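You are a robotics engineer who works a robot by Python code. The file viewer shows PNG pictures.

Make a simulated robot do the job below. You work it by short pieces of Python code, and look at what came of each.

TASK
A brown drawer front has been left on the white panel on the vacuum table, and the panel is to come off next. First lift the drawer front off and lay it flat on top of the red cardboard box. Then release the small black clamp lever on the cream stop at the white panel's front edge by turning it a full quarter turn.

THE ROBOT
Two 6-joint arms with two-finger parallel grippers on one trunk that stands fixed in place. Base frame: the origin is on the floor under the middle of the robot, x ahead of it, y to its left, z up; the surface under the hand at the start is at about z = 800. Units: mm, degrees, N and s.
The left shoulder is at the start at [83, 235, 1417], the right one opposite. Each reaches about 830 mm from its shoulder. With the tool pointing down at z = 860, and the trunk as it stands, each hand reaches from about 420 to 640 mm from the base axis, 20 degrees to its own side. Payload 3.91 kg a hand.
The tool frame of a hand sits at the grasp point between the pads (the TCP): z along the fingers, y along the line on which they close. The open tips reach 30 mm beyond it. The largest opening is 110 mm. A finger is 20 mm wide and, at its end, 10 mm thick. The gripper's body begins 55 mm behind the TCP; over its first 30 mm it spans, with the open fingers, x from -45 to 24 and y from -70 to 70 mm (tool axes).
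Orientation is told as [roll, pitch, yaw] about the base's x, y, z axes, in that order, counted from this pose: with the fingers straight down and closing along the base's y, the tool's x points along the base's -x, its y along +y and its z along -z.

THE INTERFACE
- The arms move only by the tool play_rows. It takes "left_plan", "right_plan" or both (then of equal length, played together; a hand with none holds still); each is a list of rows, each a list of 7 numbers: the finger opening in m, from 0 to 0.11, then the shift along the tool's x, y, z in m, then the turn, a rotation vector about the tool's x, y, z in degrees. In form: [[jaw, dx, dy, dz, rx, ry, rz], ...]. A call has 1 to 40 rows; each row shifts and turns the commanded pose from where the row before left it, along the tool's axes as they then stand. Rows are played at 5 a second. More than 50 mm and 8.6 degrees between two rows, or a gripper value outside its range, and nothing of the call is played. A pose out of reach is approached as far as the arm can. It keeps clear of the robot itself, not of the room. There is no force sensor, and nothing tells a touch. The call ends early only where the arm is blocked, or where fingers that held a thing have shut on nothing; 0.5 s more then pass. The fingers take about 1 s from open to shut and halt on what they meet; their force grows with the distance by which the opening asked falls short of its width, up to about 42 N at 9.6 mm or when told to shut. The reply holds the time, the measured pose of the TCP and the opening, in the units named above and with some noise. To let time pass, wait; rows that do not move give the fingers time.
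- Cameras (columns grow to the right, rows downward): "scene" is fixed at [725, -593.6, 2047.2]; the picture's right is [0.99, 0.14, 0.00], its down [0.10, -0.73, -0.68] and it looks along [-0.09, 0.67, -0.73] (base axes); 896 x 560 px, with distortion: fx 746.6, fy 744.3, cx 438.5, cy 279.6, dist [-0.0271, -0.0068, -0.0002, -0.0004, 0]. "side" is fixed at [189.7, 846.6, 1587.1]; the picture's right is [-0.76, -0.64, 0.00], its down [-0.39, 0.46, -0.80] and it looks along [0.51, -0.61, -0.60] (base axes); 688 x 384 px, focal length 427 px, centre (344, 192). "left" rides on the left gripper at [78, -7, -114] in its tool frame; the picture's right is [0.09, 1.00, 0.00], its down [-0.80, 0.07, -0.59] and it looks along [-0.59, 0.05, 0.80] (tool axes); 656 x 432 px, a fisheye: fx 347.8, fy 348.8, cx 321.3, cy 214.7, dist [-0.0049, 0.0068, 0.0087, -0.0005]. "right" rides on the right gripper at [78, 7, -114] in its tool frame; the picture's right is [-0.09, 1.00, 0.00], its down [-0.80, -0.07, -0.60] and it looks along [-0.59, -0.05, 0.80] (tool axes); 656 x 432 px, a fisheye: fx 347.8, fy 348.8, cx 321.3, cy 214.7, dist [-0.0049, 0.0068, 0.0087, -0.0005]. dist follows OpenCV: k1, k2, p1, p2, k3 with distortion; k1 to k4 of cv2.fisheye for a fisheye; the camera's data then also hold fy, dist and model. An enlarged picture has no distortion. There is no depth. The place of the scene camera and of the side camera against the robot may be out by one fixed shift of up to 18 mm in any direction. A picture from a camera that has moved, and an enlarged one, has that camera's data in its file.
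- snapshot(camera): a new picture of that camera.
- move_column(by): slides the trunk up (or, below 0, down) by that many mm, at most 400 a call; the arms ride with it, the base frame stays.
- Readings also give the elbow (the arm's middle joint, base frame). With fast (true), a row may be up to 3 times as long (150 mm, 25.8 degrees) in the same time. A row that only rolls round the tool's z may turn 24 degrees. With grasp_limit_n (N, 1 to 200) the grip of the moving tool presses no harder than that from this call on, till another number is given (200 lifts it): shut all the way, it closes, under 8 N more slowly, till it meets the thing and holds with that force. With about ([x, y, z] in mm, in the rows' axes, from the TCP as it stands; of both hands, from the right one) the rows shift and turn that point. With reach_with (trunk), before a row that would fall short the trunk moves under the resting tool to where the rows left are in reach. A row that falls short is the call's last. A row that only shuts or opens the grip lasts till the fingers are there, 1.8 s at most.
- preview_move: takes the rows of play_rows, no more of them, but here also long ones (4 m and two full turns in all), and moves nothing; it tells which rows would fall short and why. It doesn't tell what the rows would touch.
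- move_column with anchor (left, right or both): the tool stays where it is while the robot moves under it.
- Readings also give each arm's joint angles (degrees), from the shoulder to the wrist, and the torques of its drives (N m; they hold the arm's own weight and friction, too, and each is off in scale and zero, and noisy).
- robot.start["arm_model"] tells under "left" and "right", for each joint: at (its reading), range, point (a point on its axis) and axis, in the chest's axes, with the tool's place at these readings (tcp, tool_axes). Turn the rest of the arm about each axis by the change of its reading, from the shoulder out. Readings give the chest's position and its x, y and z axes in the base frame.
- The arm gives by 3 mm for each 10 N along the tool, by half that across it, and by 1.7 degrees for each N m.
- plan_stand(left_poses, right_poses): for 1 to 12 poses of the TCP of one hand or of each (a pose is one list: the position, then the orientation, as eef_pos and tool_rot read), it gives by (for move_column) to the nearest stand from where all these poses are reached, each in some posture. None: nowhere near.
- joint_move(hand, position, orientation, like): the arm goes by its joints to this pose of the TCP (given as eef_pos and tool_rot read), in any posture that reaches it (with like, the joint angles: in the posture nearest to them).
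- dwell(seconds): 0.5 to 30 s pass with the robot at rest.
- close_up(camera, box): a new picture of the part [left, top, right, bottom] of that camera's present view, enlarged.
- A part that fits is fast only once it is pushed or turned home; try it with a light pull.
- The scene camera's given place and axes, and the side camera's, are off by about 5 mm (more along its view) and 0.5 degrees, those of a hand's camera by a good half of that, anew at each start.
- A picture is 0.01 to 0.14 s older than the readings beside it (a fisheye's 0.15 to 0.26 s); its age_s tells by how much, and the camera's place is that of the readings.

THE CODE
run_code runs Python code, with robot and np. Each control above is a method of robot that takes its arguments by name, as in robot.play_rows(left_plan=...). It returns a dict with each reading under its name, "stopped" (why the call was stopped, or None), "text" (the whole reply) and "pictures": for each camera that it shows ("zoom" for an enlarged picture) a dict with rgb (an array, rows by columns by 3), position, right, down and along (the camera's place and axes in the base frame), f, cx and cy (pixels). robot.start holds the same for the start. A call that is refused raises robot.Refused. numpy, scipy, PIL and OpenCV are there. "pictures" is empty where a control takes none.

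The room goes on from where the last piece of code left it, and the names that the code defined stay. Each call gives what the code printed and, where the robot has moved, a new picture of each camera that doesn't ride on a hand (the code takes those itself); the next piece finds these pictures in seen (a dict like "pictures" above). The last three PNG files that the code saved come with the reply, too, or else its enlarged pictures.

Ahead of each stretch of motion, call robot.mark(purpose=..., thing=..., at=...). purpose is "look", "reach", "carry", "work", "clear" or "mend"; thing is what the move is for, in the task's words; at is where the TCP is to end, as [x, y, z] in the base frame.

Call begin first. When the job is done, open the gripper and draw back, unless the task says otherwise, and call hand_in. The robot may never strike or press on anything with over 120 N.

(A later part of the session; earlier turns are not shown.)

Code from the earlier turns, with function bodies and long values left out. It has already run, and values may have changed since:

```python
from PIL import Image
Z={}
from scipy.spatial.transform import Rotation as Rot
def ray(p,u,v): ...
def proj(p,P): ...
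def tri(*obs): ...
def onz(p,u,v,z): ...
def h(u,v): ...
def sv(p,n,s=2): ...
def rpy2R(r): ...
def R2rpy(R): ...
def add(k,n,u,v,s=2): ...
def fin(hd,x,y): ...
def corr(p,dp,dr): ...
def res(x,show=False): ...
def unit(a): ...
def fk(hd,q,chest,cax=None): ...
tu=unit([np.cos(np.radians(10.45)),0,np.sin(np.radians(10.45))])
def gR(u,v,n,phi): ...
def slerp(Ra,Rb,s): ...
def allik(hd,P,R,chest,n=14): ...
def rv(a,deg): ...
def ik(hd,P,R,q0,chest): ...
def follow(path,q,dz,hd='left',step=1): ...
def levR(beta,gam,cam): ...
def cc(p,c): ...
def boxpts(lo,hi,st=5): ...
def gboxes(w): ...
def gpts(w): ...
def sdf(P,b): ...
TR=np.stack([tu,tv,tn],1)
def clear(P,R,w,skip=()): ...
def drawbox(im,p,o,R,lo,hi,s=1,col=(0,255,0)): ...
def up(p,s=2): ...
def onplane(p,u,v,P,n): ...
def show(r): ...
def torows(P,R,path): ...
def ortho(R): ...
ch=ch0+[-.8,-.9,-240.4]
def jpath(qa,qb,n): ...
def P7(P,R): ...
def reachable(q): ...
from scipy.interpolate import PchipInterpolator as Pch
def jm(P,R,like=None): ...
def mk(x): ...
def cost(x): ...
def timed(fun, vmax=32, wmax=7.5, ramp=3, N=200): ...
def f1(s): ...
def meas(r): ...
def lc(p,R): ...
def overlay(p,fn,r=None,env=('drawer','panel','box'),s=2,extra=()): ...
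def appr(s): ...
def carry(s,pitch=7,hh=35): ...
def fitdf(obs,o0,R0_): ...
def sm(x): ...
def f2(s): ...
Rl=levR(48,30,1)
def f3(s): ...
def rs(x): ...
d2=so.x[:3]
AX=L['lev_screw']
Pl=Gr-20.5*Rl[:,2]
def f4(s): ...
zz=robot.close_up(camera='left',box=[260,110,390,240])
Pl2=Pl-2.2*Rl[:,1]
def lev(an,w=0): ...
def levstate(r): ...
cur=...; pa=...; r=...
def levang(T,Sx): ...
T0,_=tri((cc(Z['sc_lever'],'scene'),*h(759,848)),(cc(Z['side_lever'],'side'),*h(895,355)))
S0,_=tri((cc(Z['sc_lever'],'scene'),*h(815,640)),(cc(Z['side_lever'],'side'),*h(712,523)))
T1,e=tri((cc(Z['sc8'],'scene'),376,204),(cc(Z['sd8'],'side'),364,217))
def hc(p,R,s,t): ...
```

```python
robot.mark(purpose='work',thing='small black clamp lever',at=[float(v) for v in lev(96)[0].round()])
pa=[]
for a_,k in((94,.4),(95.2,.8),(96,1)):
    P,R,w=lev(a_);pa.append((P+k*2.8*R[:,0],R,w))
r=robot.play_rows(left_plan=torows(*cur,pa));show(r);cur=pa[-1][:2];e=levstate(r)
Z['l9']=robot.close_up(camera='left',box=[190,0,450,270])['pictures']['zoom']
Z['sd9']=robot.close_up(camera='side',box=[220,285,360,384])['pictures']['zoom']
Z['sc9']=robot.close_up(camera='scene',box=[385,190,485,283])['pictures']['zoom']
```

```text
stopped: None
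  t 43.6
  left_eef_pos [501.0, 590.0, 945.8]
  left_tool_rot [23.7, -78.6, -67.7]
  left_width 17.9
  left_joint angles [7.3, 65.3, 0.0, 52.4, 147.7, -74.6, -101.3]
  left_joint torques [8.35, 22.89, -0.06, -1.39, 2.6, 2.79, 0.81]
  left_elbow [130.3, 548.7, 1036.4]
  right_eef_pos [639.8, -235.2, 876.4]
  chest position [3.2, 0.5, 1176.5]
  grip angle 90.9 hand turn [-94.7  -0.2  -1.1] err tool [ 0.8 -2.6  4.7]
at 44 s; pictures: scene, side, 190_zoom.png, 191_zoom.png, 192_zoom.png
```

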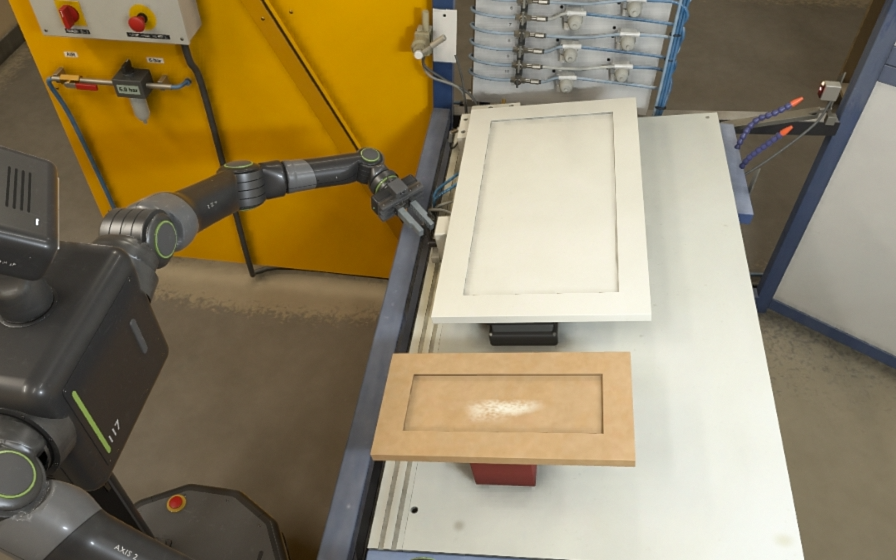

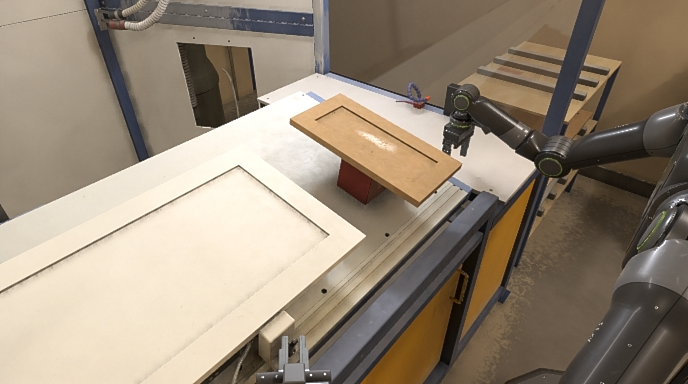

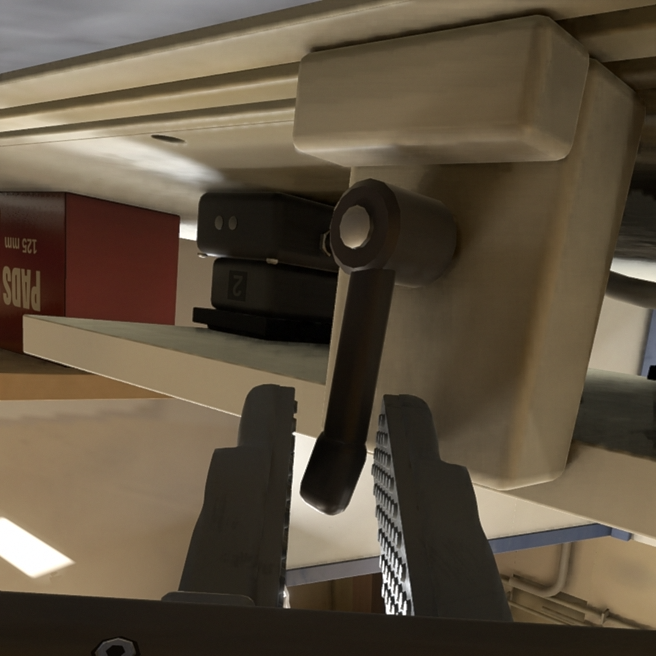

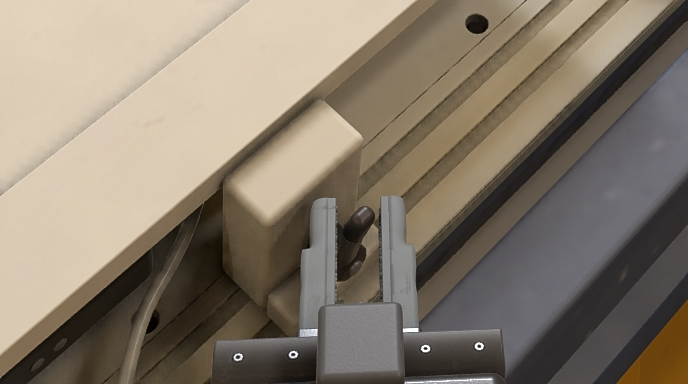

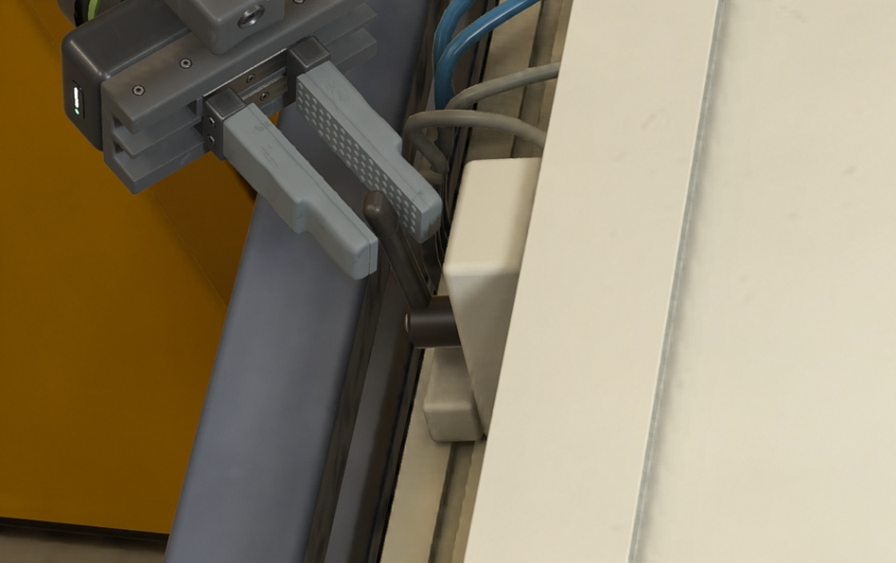

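```python
Pa,Ra=cur;Pa=Pa-2.4*Ra[:,1]+2*Ra[:,2]
kp=np.array([Pa,Pa-18*Ra[:,2],Pa-36*Ra[:,2]+[-2,-1,2],[440,610,1000],[415,590,1040]])
d=np.r_[0,np.cumsum(np.linalg.norm(np.diff(kp,axis=0),axis=1))];d/=d[-1];cs=Pch(d,kp)
def f5(s):return (cs(s),Ra,26+54*sm((s-.3)/.5))
pa=[(Pa,Ra,26),(Pa,Ra,26),(Pa,Ra,26),(Pa,Ra,26)]+timed(f5,vmax=18,ramp=4);rows=torows(*cur,pa)
cl={}
for P,R,w in pa:
    for k,v in clear(P-d2,R,w).items():cl[k]=min(cl.get(k,(999,'')),v)
print(cl)
t=robot.preview_move(left_plan=rows)['text'];print(len(rows),t)
if 'every row' in t and min(v[0] for v in cl.values())>1.5:
    robot.mark(purpose='clear',thing='small black clamp lever',at=[float(v) for v in kp[-1]])
    r=robot.play_rows(left_plan=rows);show(r);cur=pa[-1][:2]
    Z['sd10']=robot.close_up(camera='side',box=[220,285,360,384])['pictures']['zoom'];sv(Z['sd10'],'a.png',1)
    Z['sc10']=robot.close_up(camera='scene',box=[385,190,485,283])['pictures']['zoom'];sv(Z['sc10'],'b.png',1)
    Z['sc11']=robot.close_up(camera='scene',box=[360,300,660,500])['pictures']['zoom'];overlay(cc(Z['sc11'],'scene'),'c.png',env=('box','drawer','panel'))
```

```text
{'drawer': (370.6, 'f-'), 'panel': (35.7, 'f+'), 'box': (433.5, 'f-'), 'table': (67.5, 'f+'), 'rail': (29.1, 'cam'), 'stop': (4.5, 'f+'), 'foot': (49.8, 'f+')}
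16 left hand would fall short: row 11, 12, 13, 14, 15 (row 11: joint 4 at its end (1 is at the shoulder); short by 4.0 mm and 0.0 degrees; another posture of the arm reaches the last pose; with reach_with the robot looks for a place from which the rows are in reach)
at 44 s; pictures: scene, side
```

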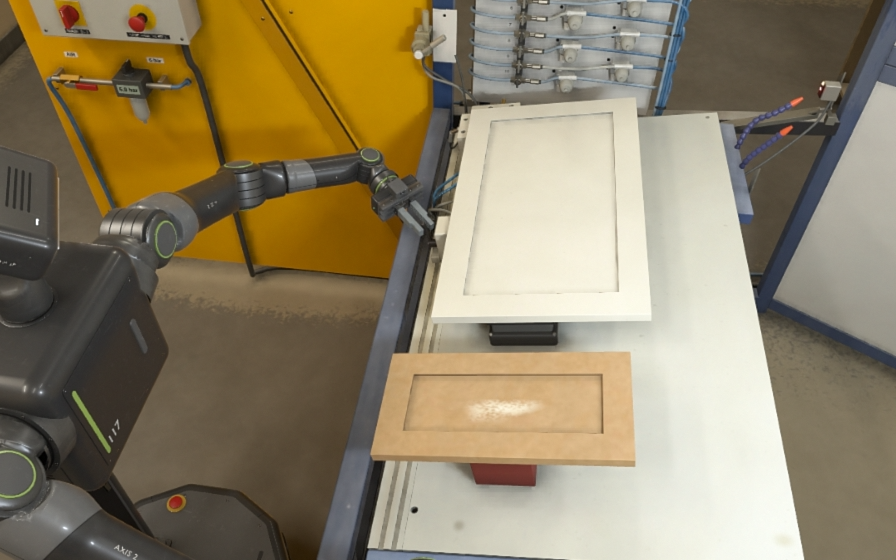

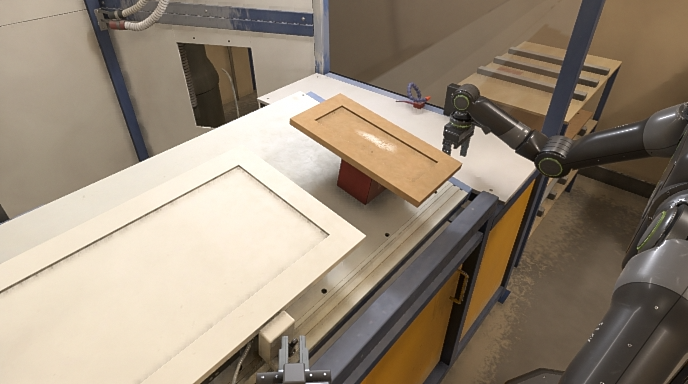

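```python
kp=np.array([Pa,Pa-18*Ra[:,2],Pa-36*Ra[:,2]+[-2,-1,2],[445,615,990],[420,605,1020]])
d=np.r_[0,np.cumsum(np.linalg.norm(np.diff(kp,axis=0),axis=1))];d/=d[-1];cs=Pch(d,kp)
def f5(s):
    k=sm((s-.22)/.78);return (cs(s),rv([0,1,0],18*k)@rv(tu,12*k)@Ra,26+54*sm((s-.35)/.5))
pa=[(Pa,Ra,26)]*4+timed(f5,vmax=16,wmax=5,ramp=4);rows=torows(*cur,pa)
follow(pa,r['left_joint angles'],-240,step=3)
cl={}
for P,R,w in pa:
    for k,v in clear(P-d2,R,w).items():cl[k]=min(cl.get(k,(999,'')),v)
print(cl)
t=robot.preview_move(left_plan=rows)['text'];print(len(rows),t)
if 'every row' in t and min(v[0] for v in cl.values())>1.5:
    robot.mark(purpose='clear',thing='small black clamp lever',at=[float(v) for v in kp[-1]])
    r=robot.play_rows(left_plan=rows);show(r);cur=pa[-1][:2]
    Z['sd10']=robot.close_up(camera='side',box=[220,285,360,384])['pictures']['zoom'];sv(Z['sd10'],'a.png',1)
    Z['sc10']=robot.close_up(camera='scene',box=[385,190,485,283])['pictures']['zoom'];sv(Z['sc10'],'b.png',1)
    Z['sc11']=robot.close_up(camera='scene',box=[360,300,660,500])['pictures']['zoom'];overlay(cc(Z['sc11'],'scene'),'c.png',env=('box','drawer','panel'))
```

```text
0 [499. 592. 947.] [   6.   66.   53.  149.  -74. -100.] e0.0 m15 el [ 131.  555. 1034.] wr [364. 721. 981.]
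3 [499. 592. 947.] [   6.   66.   53.  149.  -74. -100.] e0.0 m15 el [ 131.  555. 1034.] wr [364. 721. 981.]
6 [483. 607. 951.] [   5.   67.   51.  151.  -77. -101.] e0.0 m13 el [ 124.  560. 1043.] wr [347. 736. 985.]
9 [452. 615. 980.] [ -7.  78.  62. 156. -71. -97.] e0.0 m8 el [  86.  580. 1101.] wr [ 322.  739. 1042.]
11 [ 434.  612. 1003.] [-17.  89.  69. 162. -66. -95.] e0.0 m2 el [  72.  587. 1170.] wr [ 314.  729. 1094.]
12 [ 427.  609. 1012.] [-24.  95.  71. 169. -64. -98.] e0.0 m-5 el [  73.  586. 1204.] wr [ 311.  724. 1108.]
13 [ 422.  606. 1017.] [ -32.  101.   73.  178.  -63. -104.] e0.0 m-14 el [  81.  582. 1235.] wr [ 307.  721. 1116.]
14 [ 420.  605. 1020.] [ -42.  107.   73.  192.  -63. -112.] e0.3 m-28 el [ 100.  575. 1266.] wr [ 305.  720. 1119.]
{'drawer': (372.9, 'f-'), 'panel': (35.7, 'f+'), 'box': (433.5, 'f-'), 'table': (67.5, 'f+'), 'rail': (29.1, 'cam'), 'stop': (4.5, 'f+'), 'foot': (49.8, 'f+')}
15 left hand would fall short: row 14 (row 14: joint 4 at its end (1 is at the shoulder); short by 7.0 mm and 1.0 degrees; another posture of the arm reaches the last pose; with reach_with the robot looks for a place from which the rows are in reach)
at 44 s; pictures: scene, side
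```

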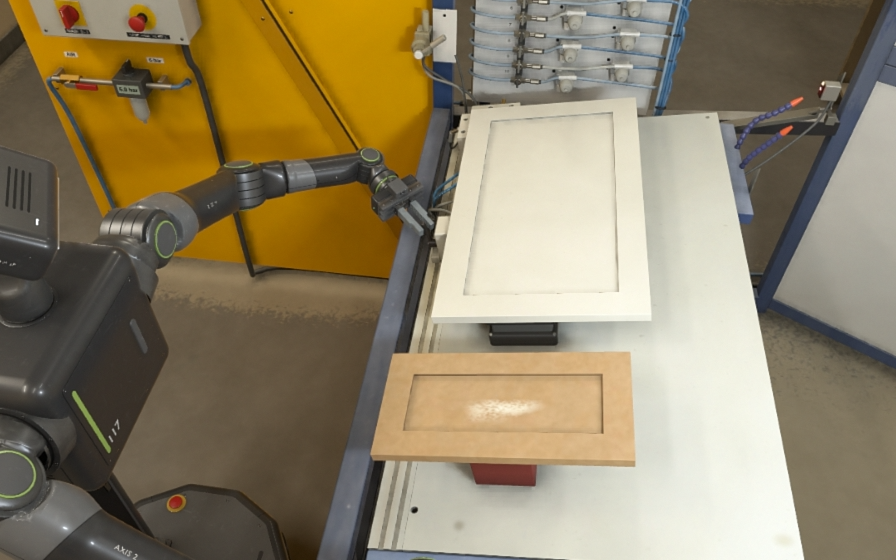

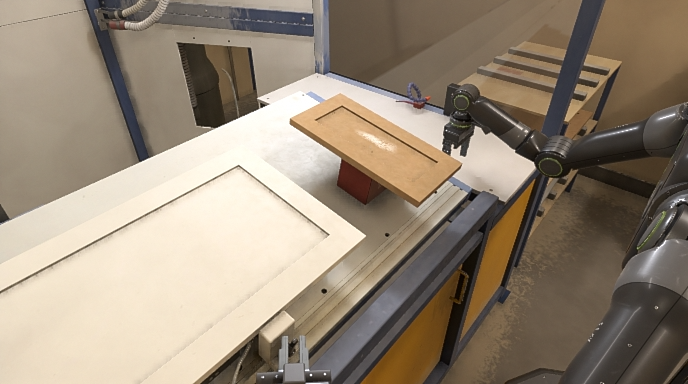

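```python
kp=np.array([Pa,Pa-18*Ra[:,2],Pa-36*Ra[:,2]+[-2,-1,0],[440,620,955],[400,612,955]])
d=np.r_[0,np.cumsum(np.linalg.norm(np.diff(kp,axis=0),axis=1))];d/=d[-1];cs=Pch(d,kp)
def f5(s):
    k=sm((s-.25)/.75);return (cs(s),rv([0,1,0],8*k)@Ra,26+64*sm((s-.4)/.5))
pa=[(Pa,Ra,26)]*4+timed(f5,vmax=16,wmax=5,ramp=4);rows=torows(*cur,pa)
follow(pa,r['left_joint angles'],-240,step=3)
cl={}
for P,R,w in pa:
    for k,v in clear(P-d2,R,w).items():cl[k]=min(cl.get(k,(999,'')),v)
print(cl)
t=robot.preview_move(left_plan=rows)['text'];print(len(rows),t)
if 'every row' in t and min(v[0] for v in cl.values())>1.5:
    robot.mark(purpose='clear',thing='small black clamp lever',at=[float(v) for v in kp[-1]])
    r=robot.play_rows(left_plan=rows);show(r);cur=pa[-1][:2]
    Z['sd10']=robot.close_up(camera='side',box=[220,285,360,384])['pictures']['zoom'];sv(Z['sd10'],'a.png',1)
    Z['sc10']=robot.close_up(camera='scene',box=[385,190,485,283])['pictures']['zoom'];sv(Z['sc10'],'b.png',1)
    Z['sc11']=robot.close_up(camera='scene',box=[360,300,660,500])['pictures']['zoom'];overlay(cc(Z['sc11'],'scene'),'c.png',env=('box','drawer','panel'))
```

```text
0 [499. 592. 947.] [   6.   66.   53.  149.  -74. -100.] e0.0 m15 el [ 131.  555. 1034.] wr [364. 721. 981.]
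3 [499. 592. 947.] [   6.   66.   53.  149.  -74. -100.] e0.0 m15 el [ 131.  555. 1034.] wr [364. 721. 981.]
6 [482. 608. 951.] [   5.   67.   51.  151.  -77. -101.] e0.0 m13 el [ 124.  560. 1043.] wr [347. 737. 985.]
9 [438. 620. 955.] [  -5.   73.   56.  158.  -77. -101.] e0.0 m6 el [  87.  572. 1071.] wr [306. 749. 999.]
10 [423. 618. 955.] [ -10.   75.   59.  161.  -75. -101.] e0.0 m3 el [  72.  576. 1085.] wr [ 292.  747. 1003.]
11 [411. 616. 955.] [ -14.   77.   61.  164.  -74. -102.] e0.0 m-0 el [  61.  578. 1097.] wr [ 281.  745. 1006.]
12 [404. 613. 955.] [ -17.   78.   63.  166.  -73. -103.] e0.0 m-2 el [  55.  579. 1105.] wr [ 274.  742. 1007.]
13 [400. 612. 955.] [ -18.   79.   64.  168.  -73. -104.] e0.0 m-4 el [  51.  580. 1109.] wr [ 271.  741. 1007.]
{'drawer': (372.9, 'f-'), 'panel': (35.7, 'f+'), 'box': (433.5, 'f-'), 'table': (67.5, 'f+'), 'rail': (29.1, 'cam'), 'stop': (4.5, 'f+'), 'foot': (49.8, 'f+')}
14 left hand would fall short: row 14 (row 14: joint 4 at its end (1 is at the shoulder); short by 4.0 mm and 0.0 degrees; another posture of the arm reaches the last pose; with reach_with the robot looks for a place from which the rows are in reach)
at 44 s; pictures: scene, side
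```

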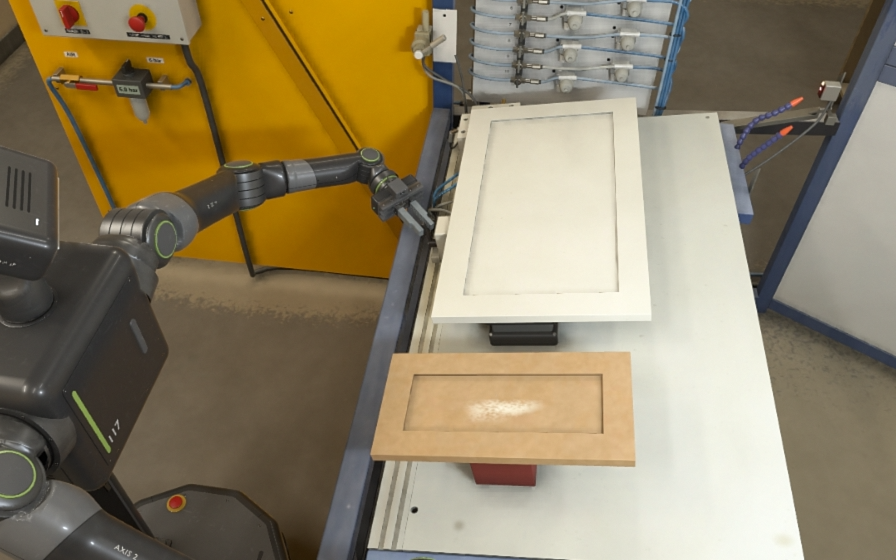

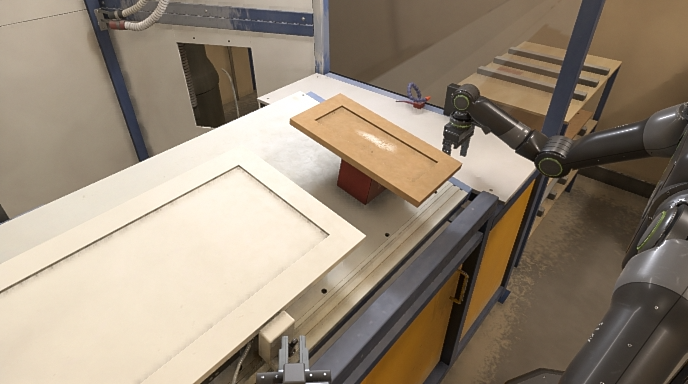

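```python
Pe,Re,_=fk('left',np.array([-3,72,0,58,143,-93,-99.]),ch);Re=ortho(Re);print(Pe,Re[:,2])
P3=Pa-36*Ra[:,2]+[-2,-1,0]
kp=np.array([Pa,Pa-18*Ra[:,2],P3,Pe])
d=np.r_[0,np.cumsum(np.linalg.norm(np.diff(kp,axis=0),axis=1))];d/=d[-1];cs=Pch(d,kp)
def f5(s):return (cs(s),slerp(Ra,Re,sm((s-.25)/.75)),26+64*sm((s-.4)/.5))
pa=[(Pa,Ra,26)]*4+timed(f5,vmax=16,wmax=5,ramp=4);rows=torows(*cur,pa)
follow(pa,r['left_joint angles'],-240,step=3)
cl={}
for P,R,w in pa:
    for k,v in clear(P-d2,R,w).items():cl[k]=min(cl.get(k,(999,'')),v)
print(cl)
t=robot.preview_move(left_plan=rows)['text'];print(len(rows),t)
if 'every row' in t and min(v[0] for v in cl.values())>1.5 and cl['rail'][0]>20 and Pe[0]<430:
    robot.mark(purpose='clear',thing='small black clamp lever',at=[float(v) for v in kp[-1].round()])
    r=robot.play_rows(left_plan=rows);show(r);cur=pa[-1][:2]
    Z['sd10']=robot.close_up(camera='side',box=[220,285,360,384])['pictures']['zoom'];sv(Z['sd10'],'a.png',1)
    Z['sc10']=robot.close_up(camera='scene',box=[385,190,485,283])['pictures']['zoom'];sv(Z['sc10'],'b.png',1)
    Z['sc11']=robot.close_up(camera='scene',box=[360,300,660,500])['pictures']['zoom'];overlay(cc(Z['sc11'],'scene'),'c.png',env=('box','drawer','panel'))
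```

```text
[394.4218502  572.98569511 930.55719653] [ 0.37081227 -0.85055246 -0.37290586]
0 [499. 592. 947.] [   6.   66.   53.  149.  -74. -100.] e0.0 m15 el [ 131.  555. 1034.] wr [364. 721. 981.]
3 [499. 592. 947.] [   6.   66.   53.  149.  -74. -100.] e0.0 m15 el [ 131.  555. 1034.] wr [364. 721. 981.]
6 [482. 608. 951.] [   5.   67.   51.  151.  -77. -101.] e0.0 m13 el [ 124.  560. 1043.] wr [347. 737. 985.]
9 [442. 612. 951.] [   4.   70.   49.  148.  -88. -101.] e0.0 m16 el [ 118.  566. 1058.] wr [ 330.  757. 1000.]
12 [408. 591. 939.] [  2.  71.  52. 141. -96. -99.] e0.0 m19 el [ 114.  568. 1063.] wr [ 333.  751. 1007.]
15 [394. 573. 931.] [ -3.  72.  58. 143. -93. -99.] e0.0 m21 el [  93.  570. 1067.] wr [ 324.  735. 1001.]
{'drawer': (372.9, 'f-'), 'panel': (35.7, 'f+'), 'box': (433.5, 'f-'), 'table': (67.5, 'f+'), 'rail': (29.1, 'cam'), 'stop': (4.5, 'f+'), 'foot': (49.8, 'f+')}
16 every row is in reach
stopped: None
  t 47.8
  left_eef_pos [395.3, 573.7, 930.3]
  left_tool_rot [-13.0, -67.7, -52.4]
  left_width 89.2
  left_joint angles [-2.6, 71.8, 0.0, 57.6, 143.0, -93.2, -98.9]
  left_joint torques [3.59, 17.81, -0.69, 2.66, 0.94, -0.4, 0.08]
  left_elbow [90.4, 567.0, 1067.5]
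  right_eef_pos [639.8, -233.8, 876.4]
  chest position [4.4, 2.4, 1175.7]
at 48 s; pictures: scene, side, a.png, b.png, c.png
```

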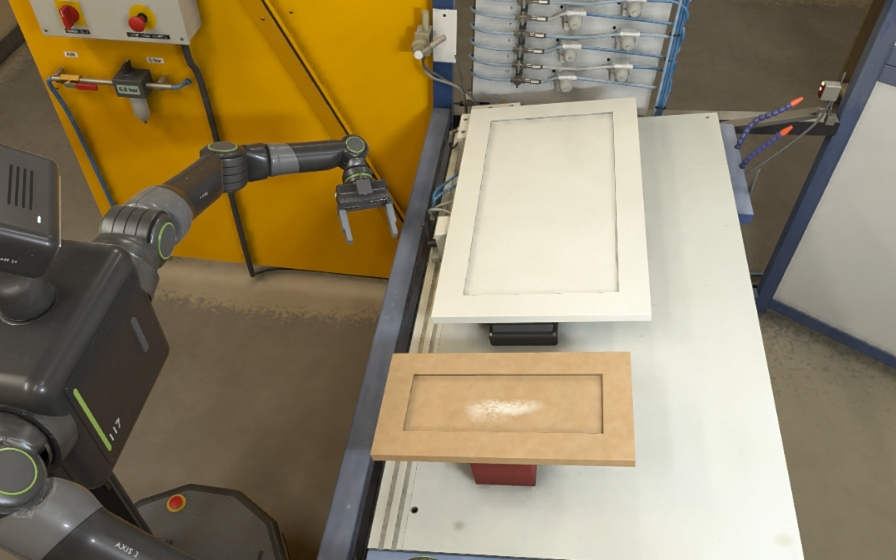

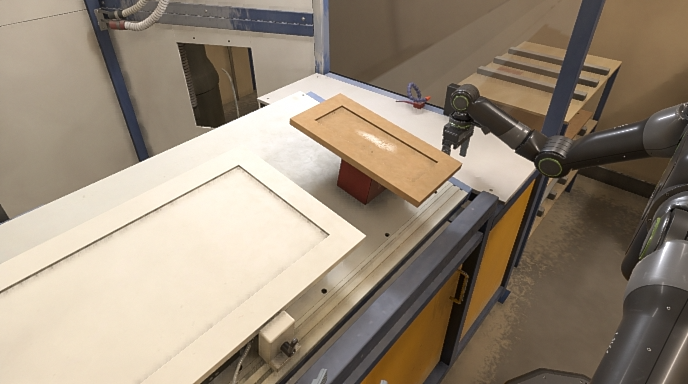

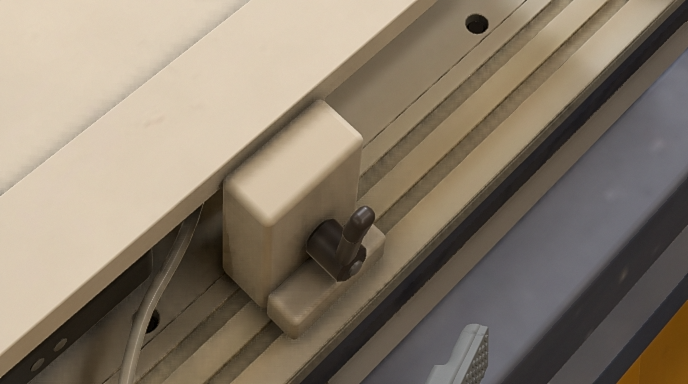

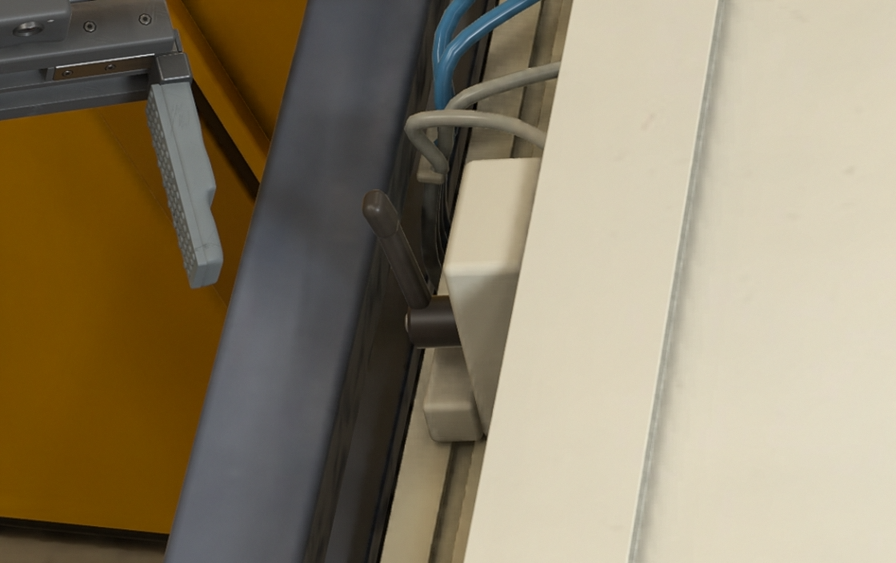

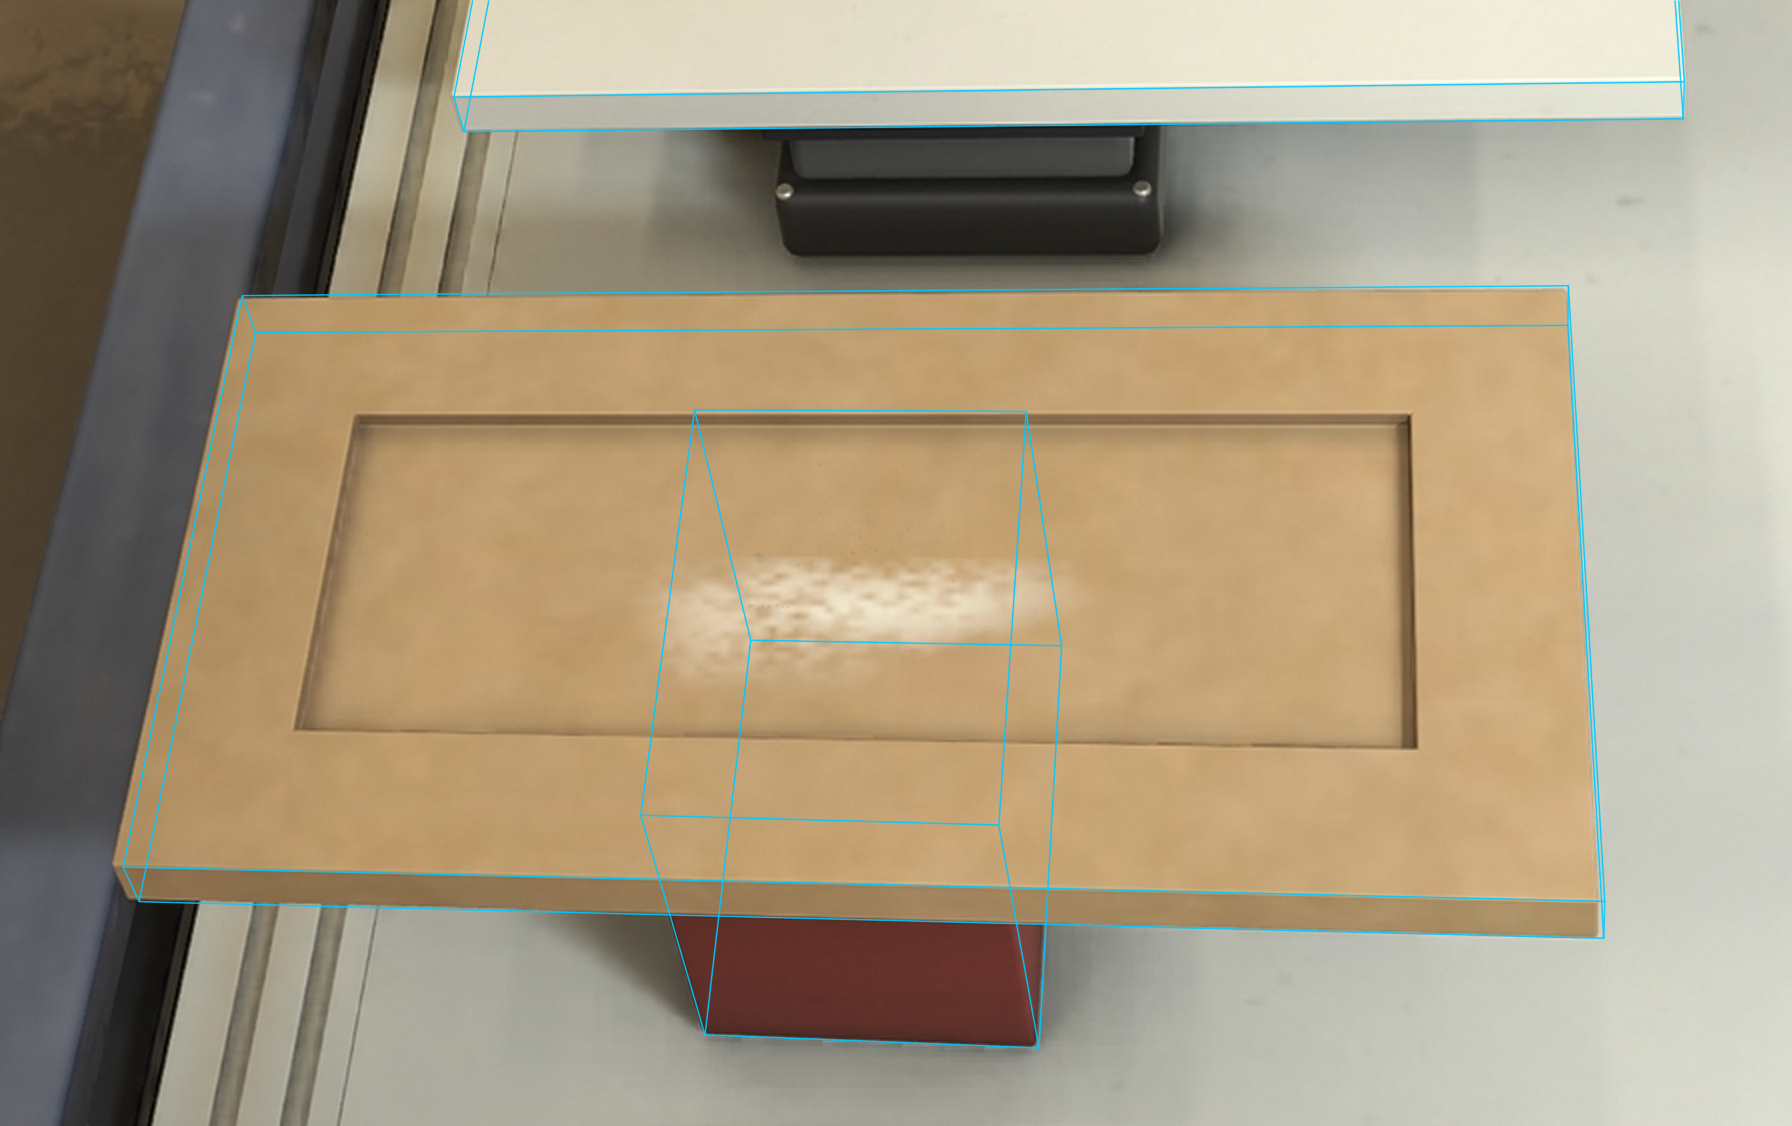

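Request:
hand_in()

```text
Handed in.
```

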